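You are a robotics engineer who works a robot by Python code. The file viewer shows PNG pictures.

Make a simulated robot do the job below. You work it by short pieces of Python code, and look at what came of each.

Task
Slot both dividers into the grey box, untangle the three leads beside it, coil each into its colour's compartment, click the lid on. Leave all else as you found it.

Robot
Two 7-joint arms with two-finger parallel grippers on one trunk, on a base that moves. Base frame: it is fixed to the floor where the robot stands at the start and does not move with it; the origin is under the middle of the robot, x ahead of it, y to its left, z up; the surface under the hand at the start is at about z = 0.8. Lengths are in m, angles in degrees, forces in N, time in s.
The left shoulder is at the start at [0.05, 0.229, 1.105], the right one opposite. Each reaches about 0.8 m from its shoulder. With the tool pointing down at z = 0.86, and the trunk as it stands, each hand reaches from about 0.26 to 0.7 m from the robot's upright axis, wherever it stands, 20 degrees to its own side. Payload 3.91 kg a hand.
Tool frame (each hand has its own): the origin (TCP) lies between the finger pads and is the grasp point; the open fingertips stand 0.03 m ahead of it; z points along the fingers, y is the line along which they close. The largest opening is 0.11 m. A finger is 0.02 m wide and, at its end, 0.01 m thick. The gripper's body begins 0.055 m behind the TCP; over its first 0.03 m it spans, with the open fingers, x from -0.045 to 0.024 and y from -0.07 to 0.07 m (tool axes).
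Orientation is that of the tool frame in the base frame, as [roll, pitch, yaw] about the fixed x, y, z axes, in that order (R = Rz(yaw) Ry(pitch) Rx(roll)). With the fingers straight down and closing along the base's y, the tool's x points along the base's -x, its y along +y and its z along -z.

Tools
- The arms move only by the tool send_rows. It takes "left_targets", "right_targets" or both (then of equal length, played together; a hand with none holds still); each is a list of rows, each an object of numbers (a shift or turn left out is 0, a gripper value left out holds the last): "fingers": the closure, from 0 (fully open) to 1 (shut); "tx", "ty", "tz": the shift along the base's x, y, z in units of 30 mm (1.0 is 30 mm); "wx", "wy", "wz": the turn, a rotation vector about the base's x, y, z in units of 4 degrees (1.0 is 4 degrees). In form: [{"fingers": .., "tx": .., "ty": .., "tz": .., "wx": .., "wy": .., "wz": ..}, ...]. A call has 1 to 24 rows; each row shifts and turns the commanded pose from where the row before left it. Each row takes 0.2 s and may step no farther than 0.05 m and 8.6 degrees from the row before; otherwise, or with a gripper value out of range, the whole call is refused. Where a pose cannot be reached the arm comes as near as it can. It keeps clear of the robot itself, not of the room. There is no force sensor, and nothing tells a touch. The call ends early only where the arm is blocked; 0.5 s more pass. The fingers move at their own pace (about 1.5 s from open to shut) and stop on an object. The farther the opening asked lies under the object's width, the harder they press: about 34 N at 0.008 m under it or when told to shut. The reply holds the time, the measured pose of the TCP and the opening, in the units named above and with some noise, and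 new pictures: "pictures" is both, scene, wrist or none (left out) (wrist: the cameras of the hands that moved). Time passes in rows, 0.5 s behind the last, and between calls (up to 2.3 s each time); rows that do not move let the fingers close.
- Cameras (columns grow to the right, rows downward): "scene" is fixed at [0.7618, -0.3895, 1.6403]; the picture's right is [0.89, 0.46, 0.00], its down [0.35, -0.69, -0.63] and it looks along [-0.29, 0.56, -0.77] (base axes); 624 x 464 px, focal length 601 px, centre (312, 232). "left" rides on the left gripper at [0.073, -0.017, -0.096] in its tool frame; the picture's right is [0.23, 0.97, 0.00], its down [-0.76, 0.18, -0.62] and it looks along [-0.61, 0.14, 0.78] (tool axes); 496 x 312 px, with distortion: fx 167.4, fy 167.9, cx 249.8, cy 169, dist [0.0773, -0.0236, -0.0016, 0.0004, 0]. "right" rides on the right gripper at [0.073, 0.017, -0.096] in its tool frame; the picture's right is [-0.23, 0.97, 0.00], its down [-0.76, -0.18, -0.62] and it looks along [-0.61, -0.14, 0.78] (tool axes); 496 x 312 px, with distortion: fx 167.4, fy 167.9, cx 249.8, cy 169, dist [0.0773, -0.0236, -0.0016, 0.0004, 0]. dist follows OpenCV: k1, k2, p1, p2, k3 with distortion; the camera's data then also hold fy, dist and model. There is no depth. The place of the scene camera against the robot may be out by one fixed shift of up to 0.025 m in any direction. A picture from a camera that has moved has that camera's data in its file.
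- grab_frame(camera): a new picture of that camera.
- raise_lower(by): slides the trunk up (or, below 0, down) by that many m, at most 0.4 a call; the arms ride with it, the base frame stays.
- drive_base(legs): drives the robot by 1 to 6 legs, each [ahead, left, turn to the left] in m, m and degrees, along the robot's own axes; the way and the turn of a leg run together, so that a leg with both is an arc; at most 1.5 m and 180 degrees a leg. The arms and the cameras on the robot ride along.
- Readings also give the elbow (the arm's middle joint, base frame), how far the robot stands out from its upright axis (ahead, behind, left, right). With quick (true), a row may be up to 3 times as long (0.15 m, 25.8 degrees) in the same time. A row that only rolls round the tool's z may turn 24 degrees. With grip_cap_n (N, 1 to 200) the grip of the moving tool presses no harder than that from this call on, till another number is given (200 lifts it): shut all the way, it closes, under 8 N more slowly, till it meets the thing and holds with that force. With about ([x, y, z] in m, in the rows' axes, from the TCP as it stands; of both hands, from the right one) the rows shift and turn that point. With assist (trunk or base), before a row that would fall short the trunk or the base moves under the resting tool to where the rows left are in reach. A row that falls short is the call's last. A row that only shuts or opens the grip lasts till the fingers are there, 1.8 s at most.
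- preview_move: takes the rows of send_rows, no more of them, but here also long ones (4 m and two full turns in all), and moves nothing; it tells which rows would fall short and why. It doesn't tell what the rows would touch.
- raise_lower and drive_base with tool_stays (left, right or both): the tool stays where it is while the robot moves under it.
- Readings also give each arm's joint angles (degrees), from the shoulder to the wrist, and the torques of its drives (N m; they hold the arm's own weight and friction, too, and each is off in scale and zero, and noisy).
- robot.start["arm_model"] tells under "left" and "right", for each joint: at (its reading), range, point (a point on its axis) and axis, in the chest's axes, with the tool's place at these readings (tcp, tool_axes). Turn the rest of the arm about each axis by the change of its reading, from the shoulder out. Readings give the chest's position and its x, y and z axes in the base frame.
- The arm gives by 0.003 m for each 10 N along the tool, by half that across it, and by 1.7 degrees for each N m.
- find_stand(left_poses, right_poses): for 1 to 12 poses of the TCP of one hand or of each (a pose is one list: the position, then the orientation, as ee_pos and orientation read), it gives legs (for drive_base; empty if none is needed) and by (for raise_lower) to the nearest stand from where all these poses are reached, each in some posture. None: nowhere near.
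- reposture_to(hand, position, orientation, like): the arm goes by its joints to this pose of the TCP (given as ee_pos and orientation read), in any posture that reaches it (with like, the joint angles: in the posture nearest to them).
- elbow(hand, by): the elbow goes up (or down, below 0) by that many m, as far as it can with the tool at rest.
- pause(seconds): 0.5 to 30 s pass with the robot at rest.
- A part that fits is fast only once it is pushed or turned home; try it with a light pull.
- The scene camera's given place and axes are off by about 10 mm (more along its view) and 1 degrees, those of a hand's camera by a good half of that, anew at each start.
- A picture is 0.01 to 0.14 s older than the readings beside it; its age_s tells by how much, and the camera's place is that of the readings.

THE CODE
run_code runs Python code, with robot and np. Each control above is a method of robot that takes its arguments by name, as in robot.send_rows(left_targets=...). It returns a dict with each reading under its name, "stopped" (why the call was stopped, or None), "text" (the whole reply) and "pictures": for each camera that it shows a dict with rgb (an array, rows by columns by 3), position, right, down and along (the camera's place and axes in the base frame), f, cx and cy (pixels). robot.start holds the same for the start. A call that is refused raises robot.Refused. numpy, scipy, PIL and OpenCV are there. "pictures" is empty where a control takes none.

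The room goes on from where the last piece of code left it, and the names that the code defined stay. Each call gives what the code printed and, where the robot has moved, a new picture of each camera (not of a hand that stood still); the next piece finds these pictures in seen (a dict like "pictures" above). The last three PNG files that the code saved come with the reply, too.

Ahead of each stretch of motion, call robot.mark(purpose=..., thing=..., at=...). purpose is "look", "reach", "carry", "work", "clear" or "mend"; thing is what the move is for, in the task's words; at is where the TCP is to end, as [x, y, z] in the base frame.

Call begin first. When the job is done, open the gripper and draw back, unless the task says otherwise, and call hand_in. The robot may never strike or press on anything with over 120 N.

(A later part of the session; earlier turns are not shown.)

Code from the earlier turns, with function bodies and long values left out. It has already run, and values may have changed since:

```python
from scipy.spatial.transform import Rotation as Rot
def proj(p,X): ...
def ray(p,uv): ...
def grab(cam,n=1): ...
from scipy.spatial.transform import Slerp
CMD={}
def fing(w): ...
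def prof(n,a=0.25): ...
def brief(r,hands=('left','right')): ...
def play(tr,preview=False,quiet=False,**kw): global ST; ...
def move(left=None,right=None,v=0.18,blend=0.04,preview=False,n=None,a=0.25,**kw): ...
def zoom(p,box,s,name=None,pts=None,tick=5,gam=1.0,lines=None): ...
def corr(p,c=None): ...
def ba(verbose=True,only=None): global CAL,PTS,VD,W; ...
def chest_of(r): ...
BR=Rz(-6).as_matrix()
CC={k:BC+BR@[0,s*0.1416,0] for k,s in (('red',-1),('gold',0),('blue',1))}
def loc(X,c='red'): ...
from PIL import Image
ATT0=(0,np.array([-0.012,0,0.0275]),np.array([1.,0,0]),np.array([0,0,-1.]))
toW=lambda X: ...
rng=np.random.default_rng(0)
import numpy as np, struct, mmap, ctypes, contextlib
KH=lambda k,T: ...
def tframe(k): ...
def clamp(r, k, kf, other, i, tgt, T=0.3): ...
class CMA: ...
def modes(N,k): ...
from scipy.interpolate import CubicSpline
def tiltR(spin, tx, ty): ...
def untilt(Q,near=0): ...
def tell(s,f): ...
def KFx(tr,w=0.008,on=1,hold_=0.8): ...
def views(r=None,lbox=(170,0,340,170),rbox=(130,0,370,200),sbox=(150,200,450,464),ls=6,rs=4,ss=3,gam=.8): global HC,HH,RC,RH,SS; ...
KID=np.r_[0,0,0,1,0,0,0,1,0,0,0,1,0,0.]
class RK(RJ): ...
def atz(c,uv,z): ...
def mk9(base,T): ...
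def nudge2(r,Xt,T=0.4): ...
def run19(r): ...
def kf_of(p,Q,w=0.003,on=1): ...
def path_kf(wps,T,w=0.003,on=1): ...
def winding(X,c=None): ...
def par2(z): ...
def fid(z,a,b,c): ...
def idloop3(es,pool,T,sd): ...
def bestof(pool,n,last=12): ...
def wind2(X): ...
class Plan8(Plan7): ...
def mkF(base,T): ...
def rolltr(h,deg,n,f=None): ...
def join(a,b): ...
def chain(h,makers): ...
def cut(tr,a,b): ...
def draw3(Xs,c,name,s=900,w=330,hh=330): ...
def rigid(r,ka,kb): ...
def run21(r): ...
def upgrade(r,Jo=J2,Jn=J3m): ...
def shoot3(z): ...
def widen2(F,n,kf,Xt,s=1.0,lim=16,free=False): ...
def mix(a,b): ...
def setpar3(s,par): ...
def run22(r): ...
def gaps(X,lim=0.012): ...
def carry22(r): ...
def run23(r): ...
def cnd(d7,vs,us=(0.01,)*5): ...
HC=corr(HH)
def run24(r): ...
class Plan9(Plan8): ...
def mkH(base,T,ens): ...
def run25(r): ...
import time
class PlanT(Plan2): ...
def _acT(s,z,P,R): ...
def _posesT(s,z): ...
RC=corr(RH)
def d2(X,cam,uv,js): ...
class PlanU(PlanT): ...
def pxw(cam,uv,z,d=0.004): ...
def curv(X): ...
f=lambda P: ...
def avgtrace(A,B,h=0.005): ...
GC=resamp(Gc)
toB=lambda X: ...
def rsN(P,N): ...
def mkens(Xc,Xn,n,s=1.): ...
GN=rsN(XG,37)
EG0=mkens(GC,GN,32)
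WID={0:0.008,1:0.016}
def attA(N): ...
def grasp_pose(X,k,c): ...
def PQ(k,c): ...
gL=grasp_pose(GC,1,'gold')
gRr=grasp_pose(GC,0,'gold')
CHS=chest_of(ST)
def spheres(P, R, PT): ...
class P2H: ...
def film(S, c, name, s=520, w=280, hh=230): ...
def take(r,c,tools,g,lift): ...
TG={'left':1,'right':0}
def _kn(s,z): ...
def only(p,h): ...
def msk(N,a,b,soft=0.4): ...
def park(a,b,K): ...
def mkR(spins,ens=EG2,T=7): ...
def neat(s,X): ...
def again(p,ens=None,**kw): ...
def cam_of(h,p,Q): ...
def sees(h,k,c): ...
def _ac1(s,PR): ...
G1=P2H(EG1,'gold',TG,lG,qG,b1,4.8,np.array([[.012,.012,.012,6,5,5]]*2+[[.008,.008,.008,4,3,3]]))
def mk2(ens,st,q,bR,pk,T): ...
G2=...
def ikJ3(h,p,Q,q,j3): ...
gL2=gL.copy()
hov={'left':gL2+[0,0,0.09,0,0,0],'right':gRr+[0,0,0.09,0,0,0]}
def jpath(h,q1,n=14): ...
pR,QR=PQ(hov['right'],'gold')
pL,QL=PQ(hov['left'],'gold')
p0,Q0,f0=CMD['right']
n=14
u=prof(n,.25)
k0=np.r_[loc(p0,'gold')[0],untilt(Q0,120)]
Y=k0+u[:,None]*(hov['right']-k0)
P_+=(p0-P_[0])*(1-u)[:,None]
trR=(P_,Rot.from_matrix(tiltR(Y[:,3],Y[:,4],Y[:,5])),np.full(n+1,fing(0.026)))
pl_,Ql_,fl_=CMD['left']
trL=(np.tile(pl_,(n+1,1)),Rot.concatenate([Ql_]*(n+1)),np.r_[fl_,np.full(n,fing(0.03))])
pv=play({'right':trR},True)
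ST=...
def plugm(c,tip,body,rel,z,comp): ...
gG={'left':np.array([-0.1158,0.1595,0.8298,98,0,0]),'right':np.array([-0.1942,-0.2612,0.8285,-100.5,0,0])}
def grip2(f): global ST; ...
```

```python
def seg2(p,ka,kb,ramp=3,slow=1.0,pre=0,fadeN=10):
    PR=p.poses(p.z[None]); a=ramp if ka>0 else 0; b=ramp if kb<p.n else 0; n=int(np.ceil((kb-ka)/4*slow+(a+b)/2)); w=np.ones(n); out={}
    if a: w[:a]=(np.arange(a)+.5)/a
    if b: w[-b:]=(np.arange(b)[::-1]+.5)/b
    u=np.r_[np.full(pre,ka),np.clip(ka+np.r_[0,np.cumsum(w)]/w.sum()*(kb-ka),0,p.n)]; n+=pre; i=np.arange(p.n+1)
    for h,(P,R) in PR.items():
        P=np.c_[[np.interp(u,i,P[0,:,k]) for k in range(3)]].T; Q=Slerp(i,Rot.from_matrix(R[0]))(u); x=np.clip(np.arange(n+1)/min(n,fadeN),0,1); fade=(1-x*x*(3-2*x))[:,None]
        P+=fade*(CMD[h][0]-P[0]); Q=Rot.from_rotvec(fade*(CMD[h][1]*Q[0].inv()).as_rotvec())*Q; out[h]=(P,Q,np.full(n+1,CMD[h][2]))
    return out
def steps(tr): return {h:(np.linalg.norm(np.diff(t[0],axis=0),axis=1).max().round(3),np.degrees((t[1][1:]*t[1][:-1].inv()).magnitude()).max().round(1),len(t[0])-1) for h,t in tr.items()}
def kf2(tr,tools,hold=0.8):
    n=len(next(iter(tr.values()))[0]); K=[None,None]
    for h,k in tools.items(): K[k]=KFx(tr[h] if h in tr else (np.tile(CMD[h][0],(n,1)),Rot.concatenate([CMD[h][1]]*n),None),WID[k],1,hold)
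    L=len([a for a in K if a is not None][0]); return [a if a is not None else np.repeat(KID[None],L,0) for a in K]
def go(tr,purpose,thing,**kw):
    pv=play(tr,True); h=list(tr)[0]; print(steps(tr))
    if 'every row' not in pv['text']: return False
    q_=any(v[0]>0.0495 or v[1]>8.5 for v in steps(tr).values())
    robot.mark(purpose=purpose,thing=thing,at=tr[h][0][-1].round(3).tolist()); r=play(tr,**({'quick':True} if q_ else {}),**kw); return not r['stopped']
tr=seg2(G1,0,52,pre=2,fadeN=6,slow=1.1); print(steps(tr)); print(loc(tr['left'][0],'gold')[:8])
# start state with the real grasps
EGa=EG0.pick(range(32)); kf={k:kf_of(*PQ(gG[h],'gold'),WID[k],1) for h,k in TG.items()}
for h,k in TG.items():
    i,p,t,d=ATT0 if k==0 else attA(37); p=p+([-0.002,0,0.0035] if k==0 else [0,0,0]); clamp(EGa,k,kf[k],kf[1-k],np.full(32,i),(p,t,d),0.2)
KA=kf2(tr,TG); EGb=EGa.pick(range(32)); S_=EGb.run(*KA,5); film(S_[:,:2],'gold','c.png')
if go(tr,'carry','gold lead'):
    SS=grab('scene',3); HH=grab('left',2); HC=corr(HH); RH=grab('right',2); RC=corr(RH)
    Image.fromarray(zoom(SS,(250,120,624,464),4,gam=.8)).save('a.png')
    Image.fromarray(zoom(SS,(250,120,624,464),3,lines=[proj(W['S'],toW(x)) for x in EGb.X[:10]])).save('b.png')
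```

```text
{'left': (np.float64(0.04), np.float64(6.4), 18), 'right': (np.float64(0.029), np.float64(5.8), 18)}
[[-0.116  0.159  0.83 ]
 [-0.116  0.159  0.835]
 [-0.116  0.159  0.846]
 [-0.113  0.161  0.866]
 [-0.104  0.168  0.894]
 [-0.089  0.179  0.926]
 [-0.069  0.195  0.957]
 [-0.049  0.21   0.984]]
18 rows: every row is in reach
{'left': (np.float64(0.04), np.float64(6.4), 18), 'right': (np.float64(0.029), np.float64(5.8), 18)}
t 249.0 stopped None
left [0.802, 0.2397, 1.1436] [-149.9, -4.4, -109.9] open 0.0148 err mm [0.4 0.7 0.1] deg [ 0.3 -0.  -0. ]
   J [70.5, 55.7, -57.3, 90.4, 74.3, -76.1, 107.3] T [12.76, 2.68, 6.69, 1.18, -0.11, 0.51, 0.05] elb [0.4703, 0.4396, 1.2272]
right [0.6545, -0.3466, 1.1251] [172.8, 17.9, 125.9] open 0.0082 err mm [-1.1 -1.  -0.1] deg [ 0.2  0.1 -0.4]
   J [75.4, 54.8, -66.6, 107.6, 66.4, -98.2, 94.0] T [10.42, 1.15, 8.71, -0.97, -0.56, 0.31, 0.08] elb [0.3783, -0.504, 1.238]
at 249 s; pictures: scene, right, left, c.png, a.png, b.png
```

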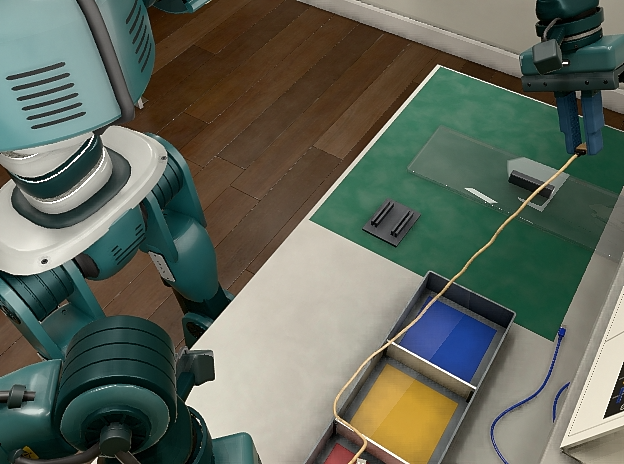

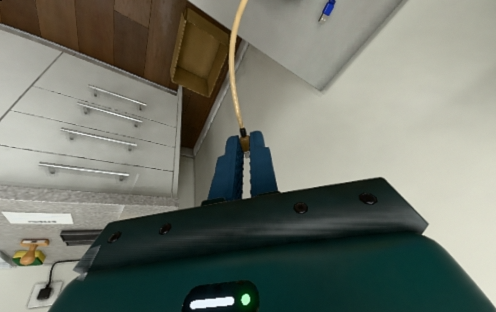

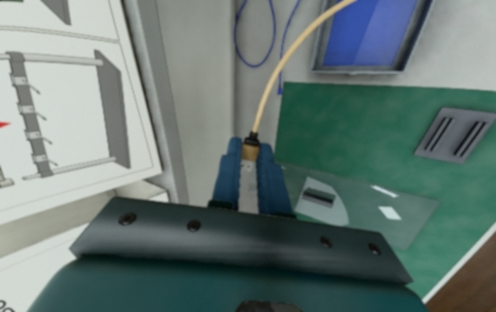

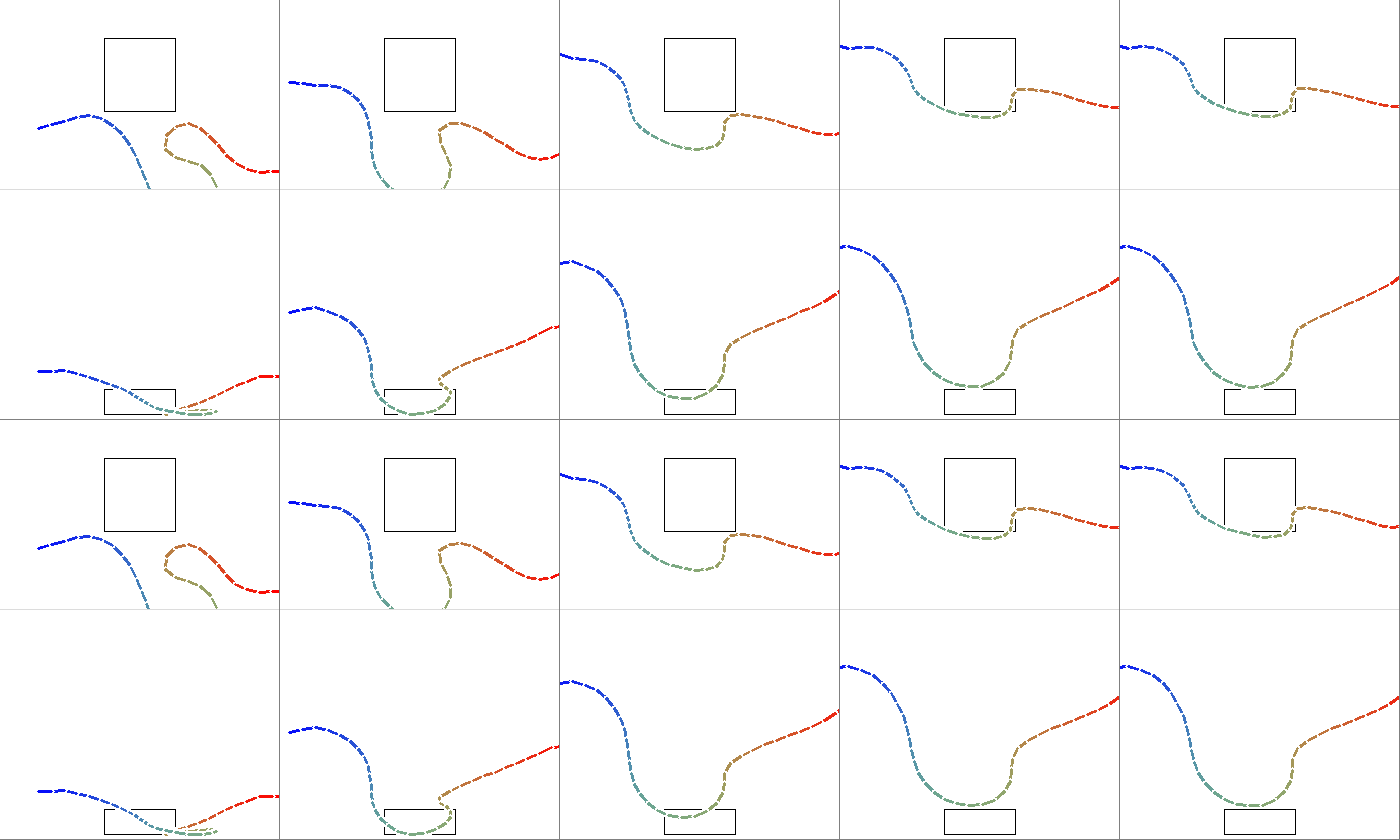

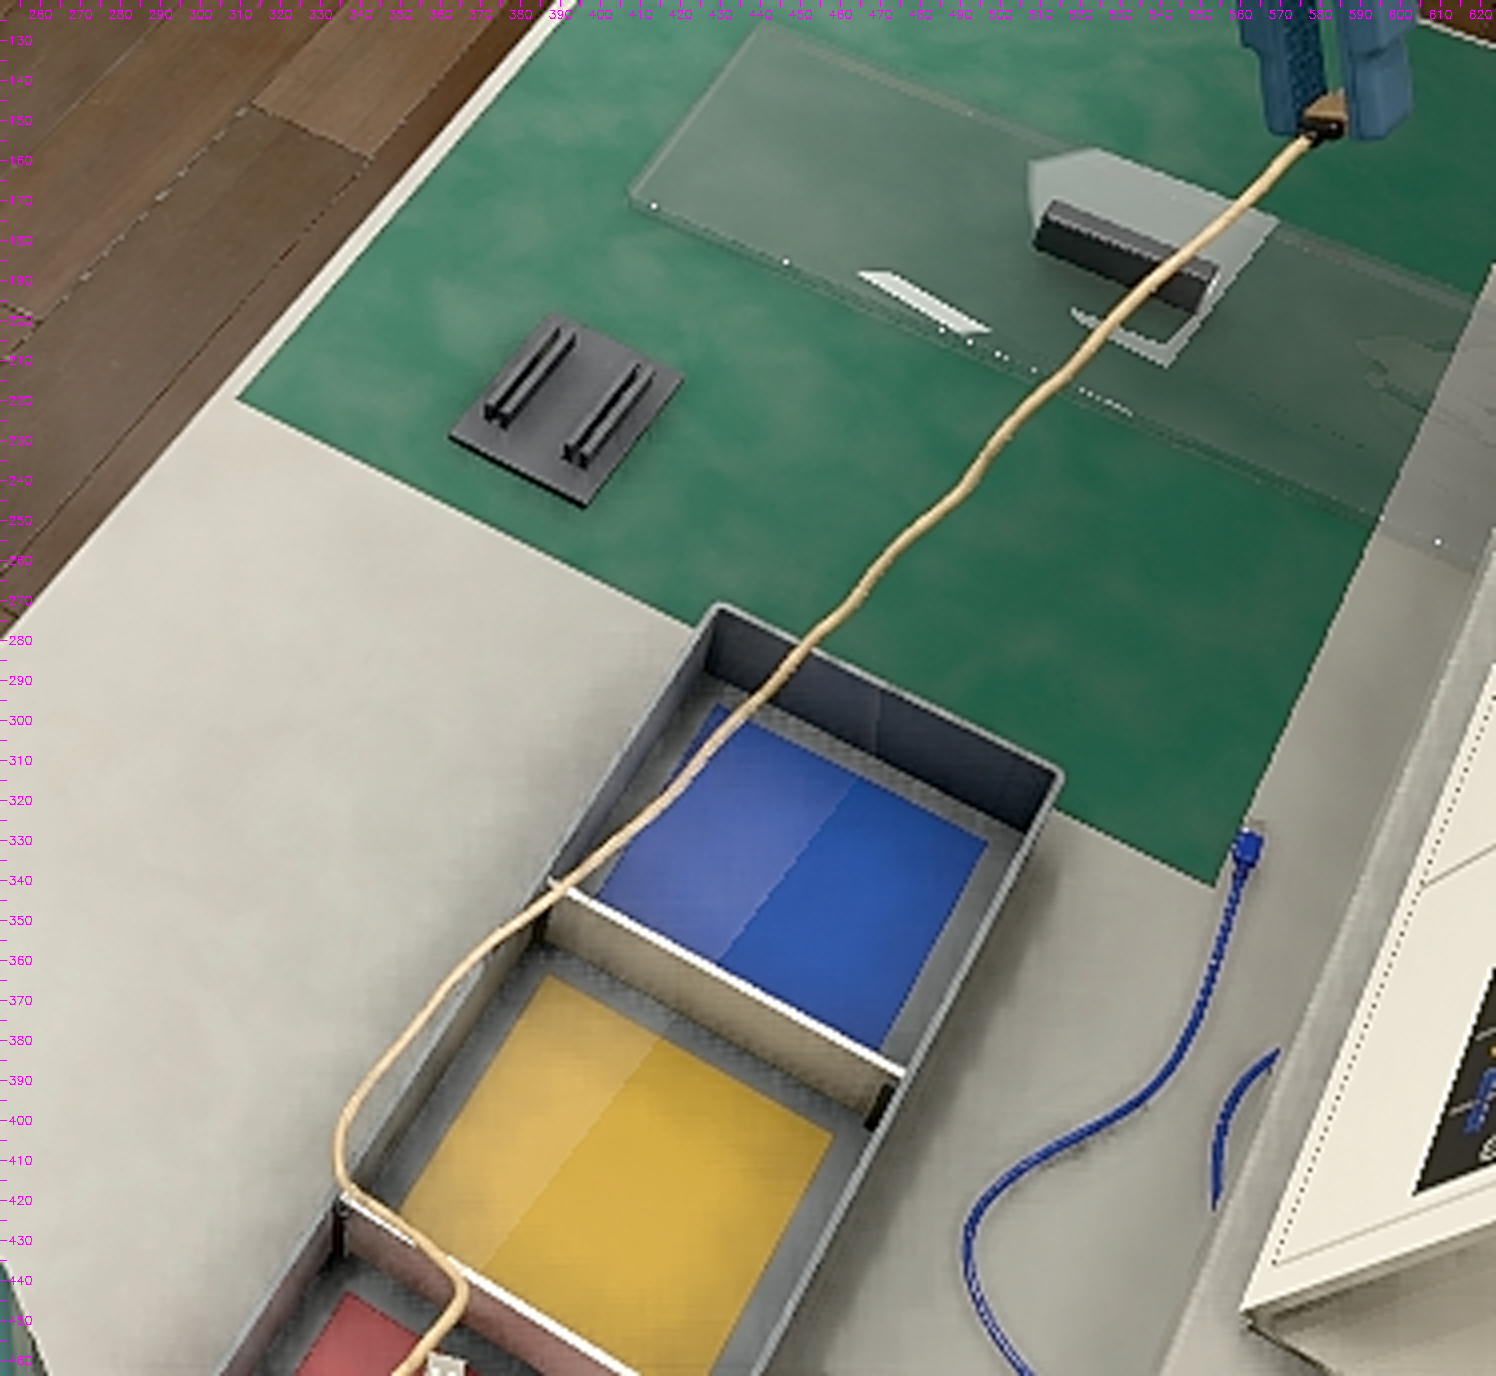

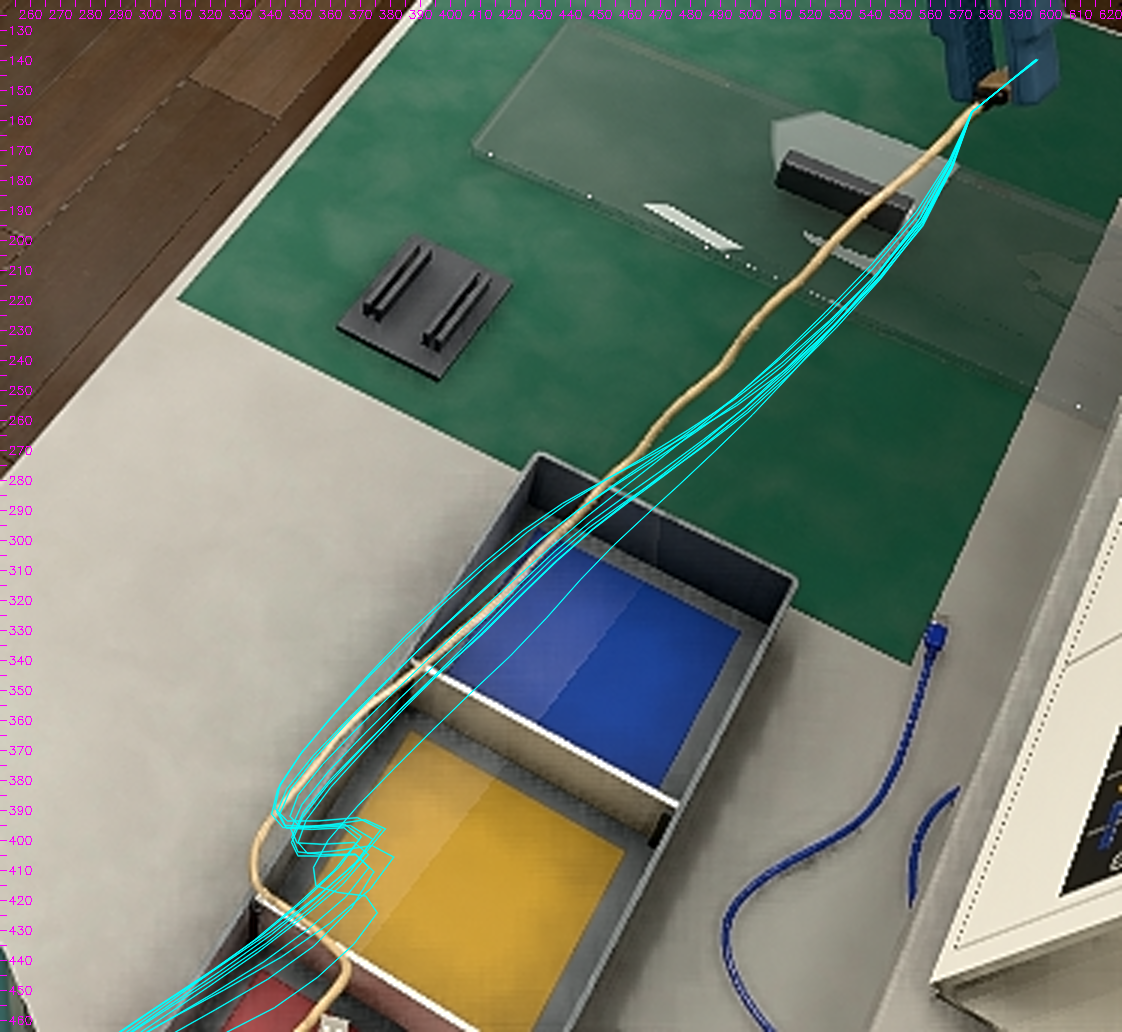

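```python
Image.fromarray(np.hstack([zoom(HH,(230,0,370,150),6,gam=.8),zoom(RH,(190,0,300,150),6,gam=.8)])).save('a.png')
ZN=['EI','fb','GJ','ft','plug','mu','mus','damp','nat','off','roll','Kf']
ZM=np.array([.3e-3,.011,.9e-3,.016,.4,.65,1.0,9,1.2,.4,1,.0105]); ZS=np.array([.5,.45,.5,.55,.35,.25,.3,.35,.25,.6,.6,0])
class Lead:
    K1=14; K2=8
    def __init__(s,Xc,Xn,tools,c):
        s.Xc,s.Xn,s.tools,s.c=Xc,Xn,tools,c; s.N=len(Xc)-1; s.r0=RK(toB(Xc),np.array([[.3e-3,.011,.0105,.9e-3,.016,1,200,.4,.65,1,9,1,1]])); s.On=RK(toB(Xn),s.r0.par).n('Oi')[0].copy(); s.H=[]; s.dim=12+s.K1+s.K2+1; s.zm=ZM.copy(); s.zs=ZS.copy()
    def vals(s,z): return s.zm*np.exp(s.zs*z[:,:12])
    def make(s,z):
        n=len(z); EI,fb,GJ,ft,plug,mu,mus,damp,nat,off,roll,Kf=s.vals(z).T; r=s.r0.pick(np.zeros(n,int)); r.setpar(np.c_[EI,fb,Kf,GJ,ft,np.ones(n),np.full(n,200.),plug,mu,mus,damp,roll,roll])
        Oi=s.On*nat[:,None,None]; Oi[:,:s.N-1,0]+=0.05*z[:,12:12+s.K1]@modes(s.N,s.K1); Oi[:,:s.N-1,1]+=0.025*z[:,12+s.K1:-1]@modes(s.N,s.K2); Oi[:,:s.N-1,2]+=0.01*z[:,-1:]; r.n('Oi')[:]=Oi; r.n('off')[:,-2:]=(mu*off)[:,None]
        Z=r.n('O0')-r.n('Oi'); KS=r.g('KS')[:,None,None]; Ee=-Z*KS/(1-KS); my=r.g('MY')[:,None,None]; Ee=np.clip(Ee,-my,my); Ee[...,2]=0; r.n('O0')[:]-=Ee; return r
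    def sim(s,z,upto=None):
        r=s.make(z); out=[]
        for step,ob,w in s.H[:upto]:
            step(r)
            if ob is not None: out.append(ob(r.X))
        return r,np.nan_to_num(np.array(out).T,nan=99)
    def wts(s): return np.array([w for _,ob,w in s.H if ob is not None])
    def fit(s,T,z0=None,lam=64,sd=(1,.45),reg=2.0,keep=24):
        es=CMA(np.zeros(s.dim) if z0 is None else z0.copy(),1,lam); t0=time.time(); w=s.wts(); Z=[];F=[]
        while time.time()-t0<T:
            es.sig*=np.interp(time.time()-t0,[0,T],sd)/es.sd.mean(); z=es.ask(); r,e=s.sim(z); f=e@w/w.sum()+reg*(z**2).mean(1); tell(es,f); Z.append(z); F.append(f)
        Z=np.vstack(Z[len(Z)//2:]); F=np.concatenate(F[len(F)//2:]); o=np.argsort(F)[:keep]; r,e=s.sim(Z[o]); s.m=es.m.copy()
        print('it',es.it,'err',e[0].round(1),'median',np.median(e,0).round(1)); v=s.vals(Z[o]); v[:,[0,2]]*=1e3; print(dict(zip(ZN,np.median(v,0).round(4).tolist()))); return r,Z[o],e
def obsf(traces,cap=25):
    # traces: (camera, pixels, (first node,last node), weight); mean distance of the sight lines from the lead, mm
    T=[(toB(c['position']),ray(c,np.array(uv,float))@BR,js,w) for c,uv,js,w in traces]
    def f(X):
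        N=X.shape[1]-1; tot=0; ws=0
        for o,D,js,w in T:
            Bm=CubicSpline(np.arange(N+1),np.eye(N+1))(np.linspace(js[0],js[1],int((js[1]-js[0])*6)+1)).astype('f4'); rr=Bm@X.astype('f4')-o.astype('f4'); d2_=(rr*rr).sum(-1)[...,None]-(rr@D.T.astype('f4'))**2
            d=np.sqrt(np.maximum(d2_.min(1),0)*1e6+2); tot=tot+w*(cap*np.log1p(d/cap)).sum(1); ws+=w*len(D)
        return tot/ws
    return f
def st_grasp(r,L,g,dp):
    kf={k:kf_of(*PQ(g[h],L.c),WID[k],1) for h,k in L.tools.items()}
    for h,k in L.tools.items():
        i,p,t,d=ATT0 if k==0 else attA(L.N); r.pin(k,(np.full(len(r.S),i),(r.X[:,i]-tframe(kf[k])[0])@tframe(kf[k])[1],r.n('t')[:,i]@tframe(kf[k])[1],r.n('d')[:,i]@tframe(kf[k])[1]))
    for h,k in L.tools.items():
        i,p,t,d=ATT0 if k==0 else attA(L.N); clamp(r,k,kf[k],kf[1-k],np.full(len(r.S),i),(p+dp[k],t,d),0.2)
LG=Lead(GC,GN,TG,'gold'); gG0=dict(gG)
sc0=[(382.5,309),(379,325),(373,338),(363,347.5),(350,353.5),(335,357),(315,359),(295,357),(270,353),(245,350.5),(225,352.5),(205,360),(190,371),(181,387),(182,403),(190,416),(235,425.5),(250,418),(263,403),(276,386),(292,377),(304,382),(313,396),(315,408),(308,422),(295,431),(275,441),(250,447),(225,453),(208,462)]
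LG.H.append((lambda r:(r.run(KH(KID,.3)),st_grasp(r,LG,gG0,{0:np.array([-.002,0,.0035]),1:np.array([0.,0,0])})),obsf([(W['S'],sc0,(2,36),1)]),0.4))
sc1=[(566,167),(552,179),(538,190),(524,205),(512,217),(500,229),(490,242),(474,256),(462,270),(450,283),(438,296),(426,309),(415,320),(402,332),(390,342),(375,354),(362,367),(350,382),(340,394),(335,405),(336,416),(344,423),(354,430),(363,438),(365.5,445),(361,452),(355,458),(350,463)]
l1=[(259,110),(266,92),(277,70),(292,47),(312,26),(335,10),(353,1)]; r1=[(238,110),(234,90),(231,65),(232,42),(238,18),(246,1)]
LG.H.append((lambda r,K=KA:r.run(*K),obsf([(W['S'],sc1[:19],(16,36),1),(W['S'],sc1[19:],(6,21),2),(HC,l1,(22,36),1.5),(RC,r1,(0,14),1.5)]),1))
Fg,Zg,eg=LG.fit(80)
Image.fromarray(zoom(SS,(250,120,624,464),3,lines=[proj(W['S'],toW(x)) for x in Fg.X[:8]])).save('b.png'); draw3(Fg.X[:5],'gold','c.png',s=520,w=390,hh=260)
```

```text
it 198 err [3.4 2.8] median [3.4 2.9]
{'EI': 0.6954, 'fb': 0.005, 'GJ': 0.8428, 'ft': 0.0161, 'plug': 0.3833, 'mu': 0.5793, 'mus': 0.9935, 'damp': 8.5412, 'nat': 0.9284, 'off': 0.4241, 'roll': 1.0124, 'Kf': 0.0105}
at 249 s; pictures: a.png, b.png, c.png
```

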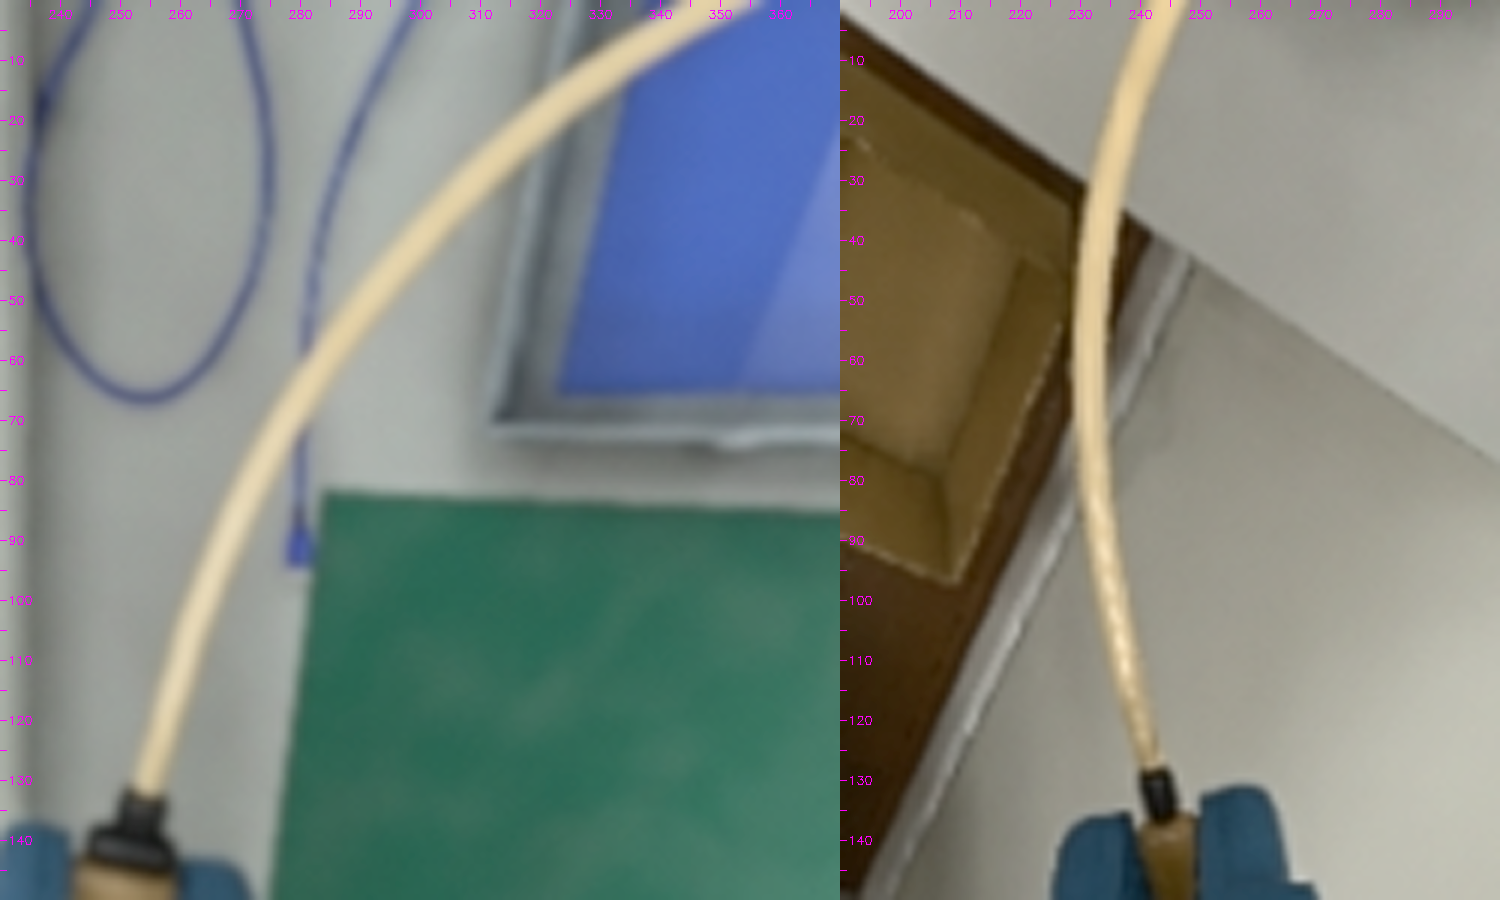

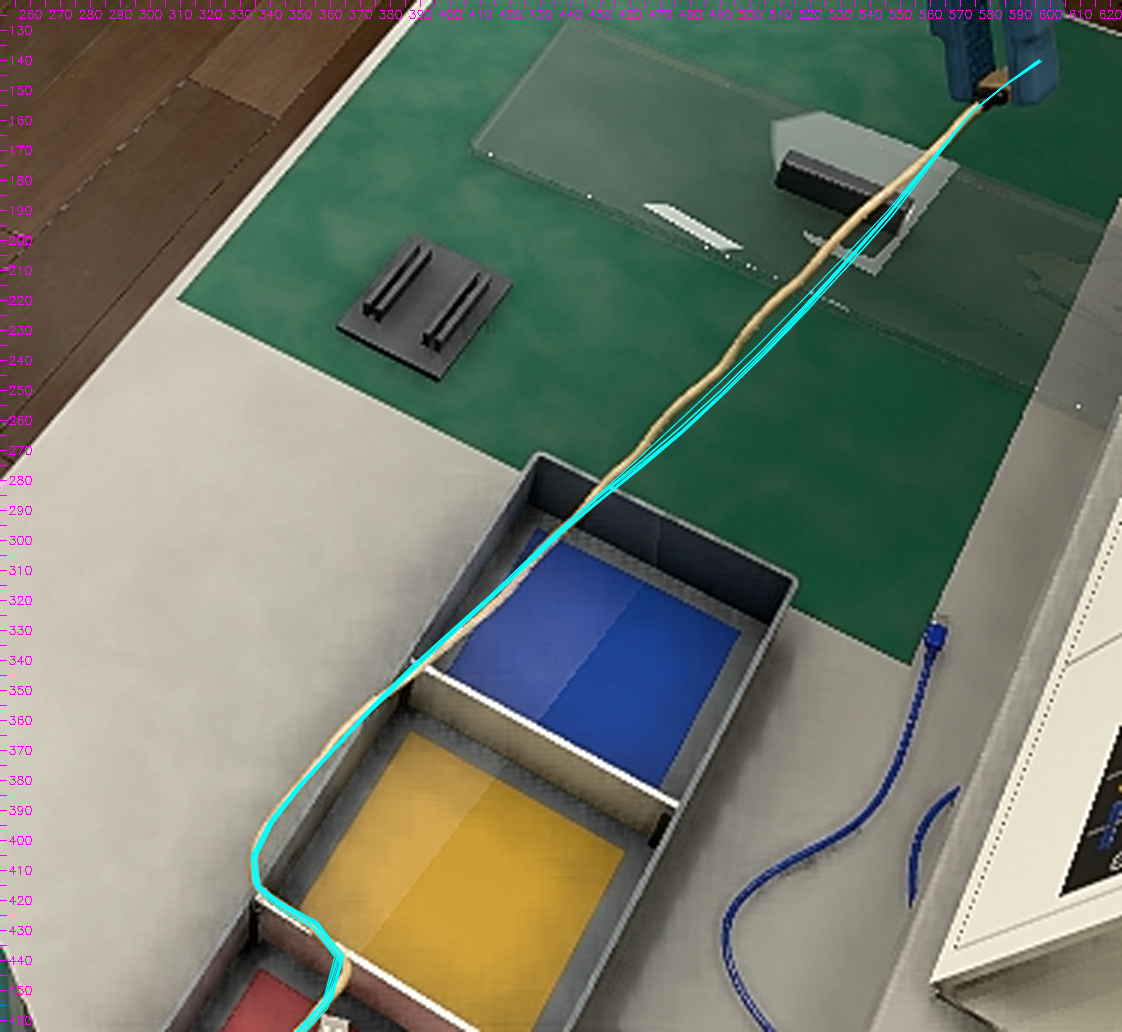

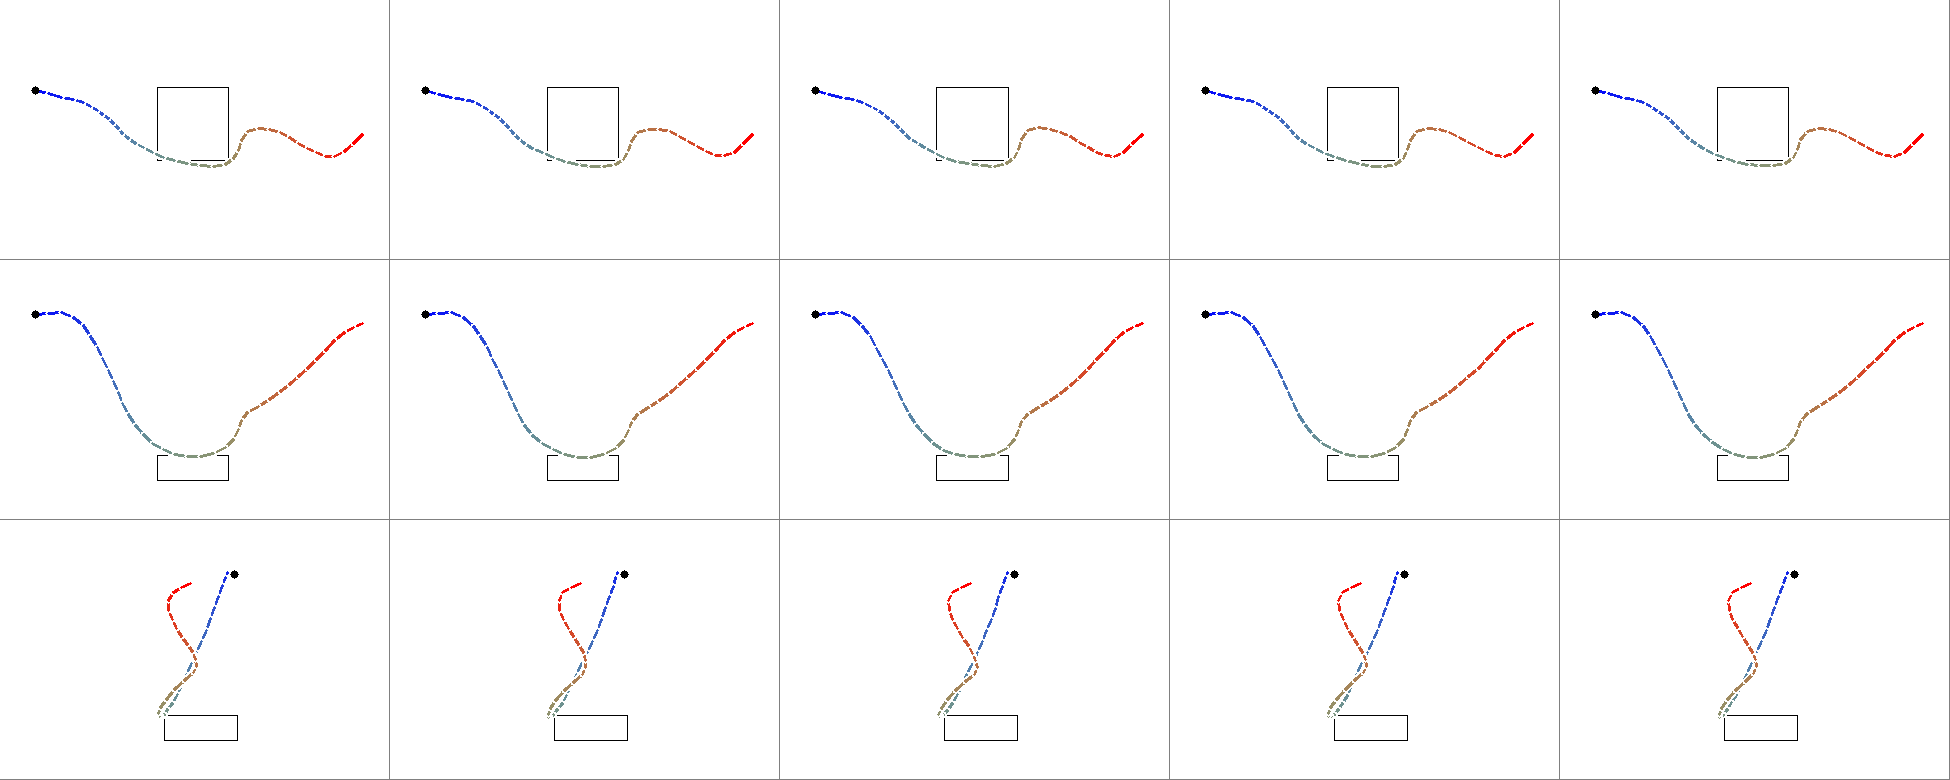

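```python
def rml(s,T,Z0,Zp,lam=32,sd=(.8,.25),reg=1.2):
    M=len(Z0); Es=[CMA(z.copy(),1,lam) for z in Z0]; t0=time.time(); w=s.wts(); best=[(1e9,None)]*M
    while time.time()-t0<T:
        for e in Es: e.sig*=np.interp(time.time()-t0,[0,T],sd)/e.sd.mean()
        z=np.vstack([e.ask() for e in Es]); r,e=s.sim(z); d=(z-np.repeat(Zp,lam,0))**2; f=(e@w/w.sum()+reg*(d.mean(1)+d[:,:4].mean(1)*.25)).reshape(M,lam)
        for m in range(M):
            tell(Es[m],f[m]); j=f[m].argmin()
            if f[m,j]<best[m][0]: best[m]=(f[m,j],z[m*lam+j])
    Z=np.array([b[1] for b in best]); r,e=s.sim(Z); v=s.vals(Z); v[:,[0,1,2,3]]*=1e3; print('it',Es[0].it,ZN[:9])
    for a,b in zip(e,v): print(a.round(1),b[:9].round(2))
    return r,Z,e
Lead.rml=rml
ZPg=rng.standard_normal((12,LG.dim))*.9
Fg,Zg,eg=LG.rml(150,ZPg*.6+LG.m*.5,ZPg)
draw3(Fg.X[:6],'gold','c.png',s=480,w=330,hh=240)
def state(c):
    global CHS
    CHS=chest_of(ST); st={h:np.r_[((CMD[h][0]-CC[c]*[1,1,0])@BR),untilt(CMD[h][1],SPIN[h])] for h in ('left','right')}
    for h in st: SPIN[h]=st[h][3]
    return st,{h:np.array(ST[h+'_joint angles'],float) for h in st}
SPIN={'left':70,'right':-55}; print(state('gold'))
```

```text
it 66 ['EI', 'fb', 'GJ', 'ft', 'plug', 'mu', 'mus', 'damp', 'nat']
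[3.5 3.3] [ 0.43  6.36  0.63 19.9   0.3   0.7   0.88  6.77  1.  ]
[3.7 3. ] [ 0.61  6.05  1.56 12.8   0.64  0.73  1.48 11.1   0.84]
[3.3 3.1] [ 0.51  5.95  1.07 17.29  0.58  0.4   1.27  7.51  1.13]
[3.4 3.3] [ 0.43  6.25  0.67 25.69  0.31  0.54  0.74 13.22  1.05]
[3.5 3.2] [ 0.49  6.27  0.73 12.33  0.23  0.62  0.81 11.97  1.03]
[3.4 3.2] [ 0.47  6.13  0.84 10.63  0.19  0.52  0.95  8.74  1.  ]
[3.4 3.6] [ 0.34  6.66  0.68 12.49  0.34  0.49  1.41  7.18  1.03]
[3.4 3.2] [0.47 6.7  1.71 6.06 0.58 0.55 0.95 5.78 1.  ]
[3.1 2.8] [ 0.65  5.63  0.98 17.58  0.33  0.39  1.25 11.9   0.9 ]
[3.6 3.1] [ 0.56  6.15  1.05 10.49  0.44  0.88  0.88 10.48  0.84]
[3.2 2.6] [0.71 5.95 1.46 7.85 0.29 0.57 0.72 8.13 0.89]
[3.3 3. ] [ 0.54  6.2   0.86 10.57  0.54  0.47  1.04  3.58  1.01]
({'left': array([  0.045,   0.285,   1.144,  71.388,  28.307, -11.32 ]), 'right': array([ -0.039,  -0.311,   1.125, -52.588,  17.499,  -8.474])}, {'left': array([ 70.5,  55.7, -57.3,  90.4,  74.3, -76.1, 107.3]), 'right': array([ 75.4,  54.8, -66.6, 107.6,  66.4, -98.2,  94. ])})
at 249 s; pictures: c.png
```

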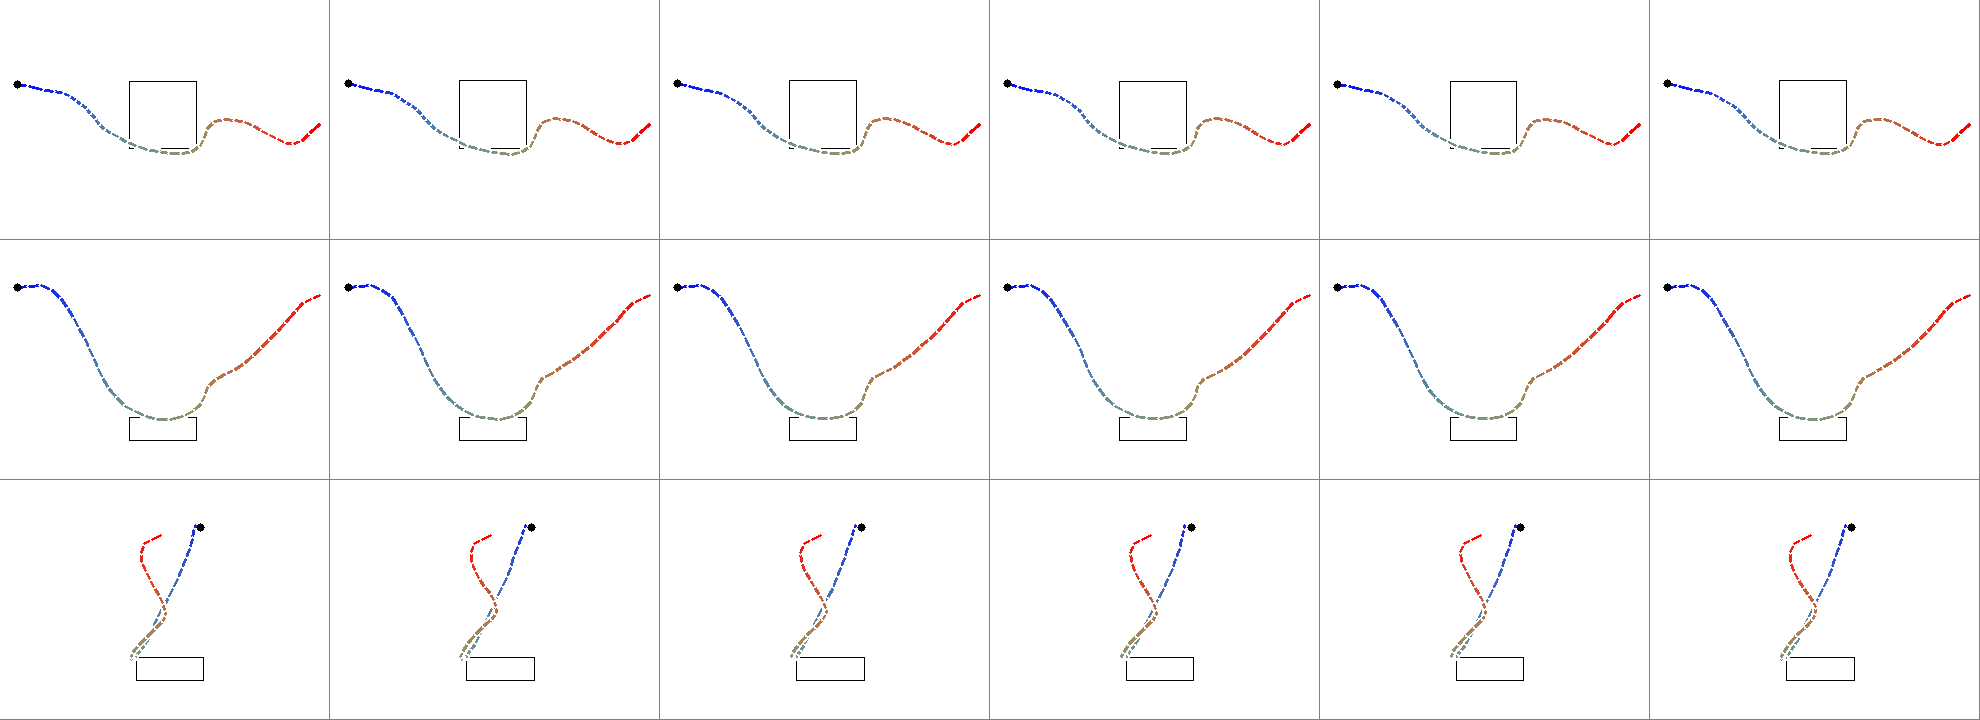

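```python
def spread(L,Z,n=2,s=.35,lim=None):
    Zs=np.vstack([Z]+[Z+s*rng.standard_normal(Z.shape) for _ in range(n)]); r,e=L.sim(Zs); f=e[:,-1]; ok=np.where(f<(lim or 2.2*np.median(f[:len(Z)])))[0]; print('kept',len(ok),'of',len(Zs),f[ok].round()); return r.pick(ok)
EG3=spread(LG,Zg); st,q=state('gold')
b1={'left':np.array([[0.05,.28,1.165,70,38,-12],[0.06,.22,1.08,60,50,-18],[0.066,.175,.975,43,57,-25]]),'right':np.array([[0.0,-.29,1.16,-50,28,-8],[0.06,-.23,1.11,-44,48,-2],[0.116,-.172,1.04,-38,65,4]])}
G1b=P2H(EG3,'gold',TG,st,q,b1,3.8,np.array([.012,.012,.012,6,5,5])); G1b.mask=msk(37,18,25); G1b.wr=(17,26); G1b.wmin=.55; G1b.wneat=2; G1b.dmax=.64
G1b.show(); G1b.opt(60,64,2); film(G1b.S[:,0,:3],'gold','a.png'); print(G1b.lc.round(1))
st2,q2=G1b.end(); EG4=G1b.held.pick(np.where(G1b.lc[0]<1)[0])
G2=mk2(EG4,st2,q2,G2.knots(G2.z[None])['right'][0,1:],[0.03,.19,1.0,-15,5,-28],6.6); G2.show(); G2.opt(110,64,2); film(G2.S[:,0,:3],'gold','b.png'); print(G2.lc.round(1), sees('left',G2.end()[0]['left'],'gold'))
```

```text
kept 34 of 36 [3. 3. 3. 3. 3. 3. 4. 3. 3. 3. 3. 3. 7. 4. 5. 5. 5. 5. 6. 4. 3. 3. 4. 4. 4. 5. 4. 4. 4. 6. 5. 5. 5. 3.]
f 0.79 arm 0.13 out [0 0 0 0 0 0 0 1 0 0 0 0 0 2 0 0 0 0 0 0 1 0 0 0] wind [0.6 0.6 0.6 0.6 0.6 0.6 0.6 0.6 0.6 0.3 0.6 0.6] turn [0.5 0.5 0.5 0.5 0.5 0.5 0.5 0.4 0.5 0.5 0.4 0.4]
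left E 0.0000 cl 0.016 qend [ 42.  46. -61.  91.  23. -24. 112.]
[[  0.045   0.285   1.144  71.     28.    -11.   ]
 [  0.05    0.28    1.165  70.     38.    -12.   ]
 [  0.06    0.22    1.08   60.     50.    -18.   ]
 [  0.066   0.175   0.975  43.     57.    -25.   ]]
right E 0.0000 cl 0.014 qend [ 62.  34. -79.  89.   4. -52. 112.]
[[ -0.039  -0.311   1.125 -53.     17.     -8.   ]
 [  0.     -0.29    1.16  -50.     28.     -8.   ]
 [  0.06   -0.23    1.11  -44.     48.     -2.   ]
 [  0.116  -0.172   1.04  -38.     65.      4.   ]]
gap 0.203
it 59 med 0.28 -> 0.46
f 0.35 arm 0.11 out [0 0 0 0 0 0 0 0 0 0 0 0 0 0 0 0 0 0 0 0 0 0 0 0] wind [0.6 0.5 0.6 0.6 0.5 0.5 0.6 0.6 0.5 0.5 0.5 0.5] turn [0.5 0.5 0.5 0.5 0.5 0.5 0.5 0.5 0.5 0.4 0.5 0.5]
left E 0.0000 cl 0.014 qend [ 50.  44. -67.  89.  36. -36. 118.]
[[  0.045   0.285   1.144  71.     28.    -11.   ]
 [  0.06    0.283   1.131  83.     33.     -8.   ]
 [  0.073   0.227   1.048  78.     44.    -10.   ]
 [  0.078   0.169   0.974  56.     49.    -19.   ]]
right E 0.0000 cl 0.019 qend [ 50.  40. -65.  97.  -4. -40. 121.]
[[ -0.039  -0.311   1.125 -53.     17.     -8.   ]
 [ -0.008  -0.299   1.132 -47.     26.     -6.   ]
 [  0.052  -0.24    1.096 -44.     48.      6.   ]
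 [  0.097  -0.181   1.071 -44.     73.     17.   ]]
gap 0.195
[[0.  0.  0.  0.  0.  0.  0.  0.  0.  0.  0.  0.  0.  0.  0.  0.  0.  0.  0.  0.  0.  0.  0.  0.  0.  0.  3.4 0.  0.  0.3 0.  3.8 0.  0. ]]
f 1.39 arm 0.26 out [0 0 0 0 0 0 0 0 0 0 3 0 3 0 0 0 0 0 0 0 0 4 0 0] wind [1.5 1.5 1.6 1.1 1.5 1.6 1.6 1.5 1.5 1.6 1.6 1.6] turn [1.4 1.4 0.5 0.5 1.4 1.5 1.5 1.4 1.4 1.5 1.4 1.5]
left E 0.0000 cl 0.026 qend [ 68.  43. -74.  72.  99. -69.  13.]
[[  0.078   0.169   0.974  56.     49.    -19.   ]
 [  0.058   0.178   0.985  26.     30.    -23.   ]
 [  0.038   0.186   0.996  -3.     12.    -26.   ]
 [  0.03    0.19    1.    -15.      5.    -28.   ]
 [  0.03    0.19    1.    -15.      5.    -28.   ]]
right E 0.0002 cl 0.003 qend [  68.   11. -106.   63.   67.  -42.   21.]
[[  0.097  -0.181   1.071 -44.     73.     17.   ]
 [  0.051  -0.297   1.141   6.     50.     19.   ]
 [ -0.136  -0.093   1.023  43.     30.     14.   ]
 [ -0.076   0.052   1.024  66.     11.     42.   ]
 [  0.013  -0.035   0.844  38.     18.     14.   ]]
gap 0.078
it 53 med 3.37 -> 1.48
f 1.08 arm 0.25 out [0 0 0 0 0 0 0 0 0 2 0 0 0 0 0 0 2 0 1 0 0 0 0 1] wind [1.6 1.6 1.6 1.7 1.6 1.6 1.6 1.6 1.6 1.6 1.6 1.6] turn [1.5 1.5 1.4 1.6 1.5 1.4 1.5 1.4 1.4 1.4 1.5 1.5]
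left E 0.0000 cl 0.026 qend [ 68.  43. -74.  72.  99. -69.  13.]
[[  0.078   0.169   0.974  56.     49.    -19.   ]
 [  0.058   0.178   0.985  26.     30.    -23.   ]
 [  0.038   0.186   0.996  -3.     12.    -26.   ]
 [  0.03    0.19    1.    -15.      5.    -28.   ]
 [  0.03    0.19    1.    -15.      5.    -28.   ]]
right E 0.0011 cl 0.005 qend [  65.    9. -100.   53.   93.  -36.  -36.]
[[  0.097  -0.181   1.071 -44.     73.     17.   ]
 [  0.054  -0.279   1.148   4.     52.     24.   ]
 [ -0.126  -0.112   1.006  47.     34.     18.   ]
 [ -0.028   0.087   0.99   78.      3.     45.   ]
 [  0.019  -0.008   0.845  68.     12.     28.   ]]
gap 0.025
[[0.2 1.  0.3 1.3 0.1 0.2 0.2 0.2 0.2 1.4 0.1 0.1 0.2 2.3 0.1 0.3 2.  0.1 1.5 0.3 0.1 0.3 0.1 1.8 2.3 0.2 0.2 0.7 1.  7.3 0.1 0.1]] [[235, 94], [184, 80], [165, -11], [234, -6]]
at 249 s; pictures: a.png, b.png
```

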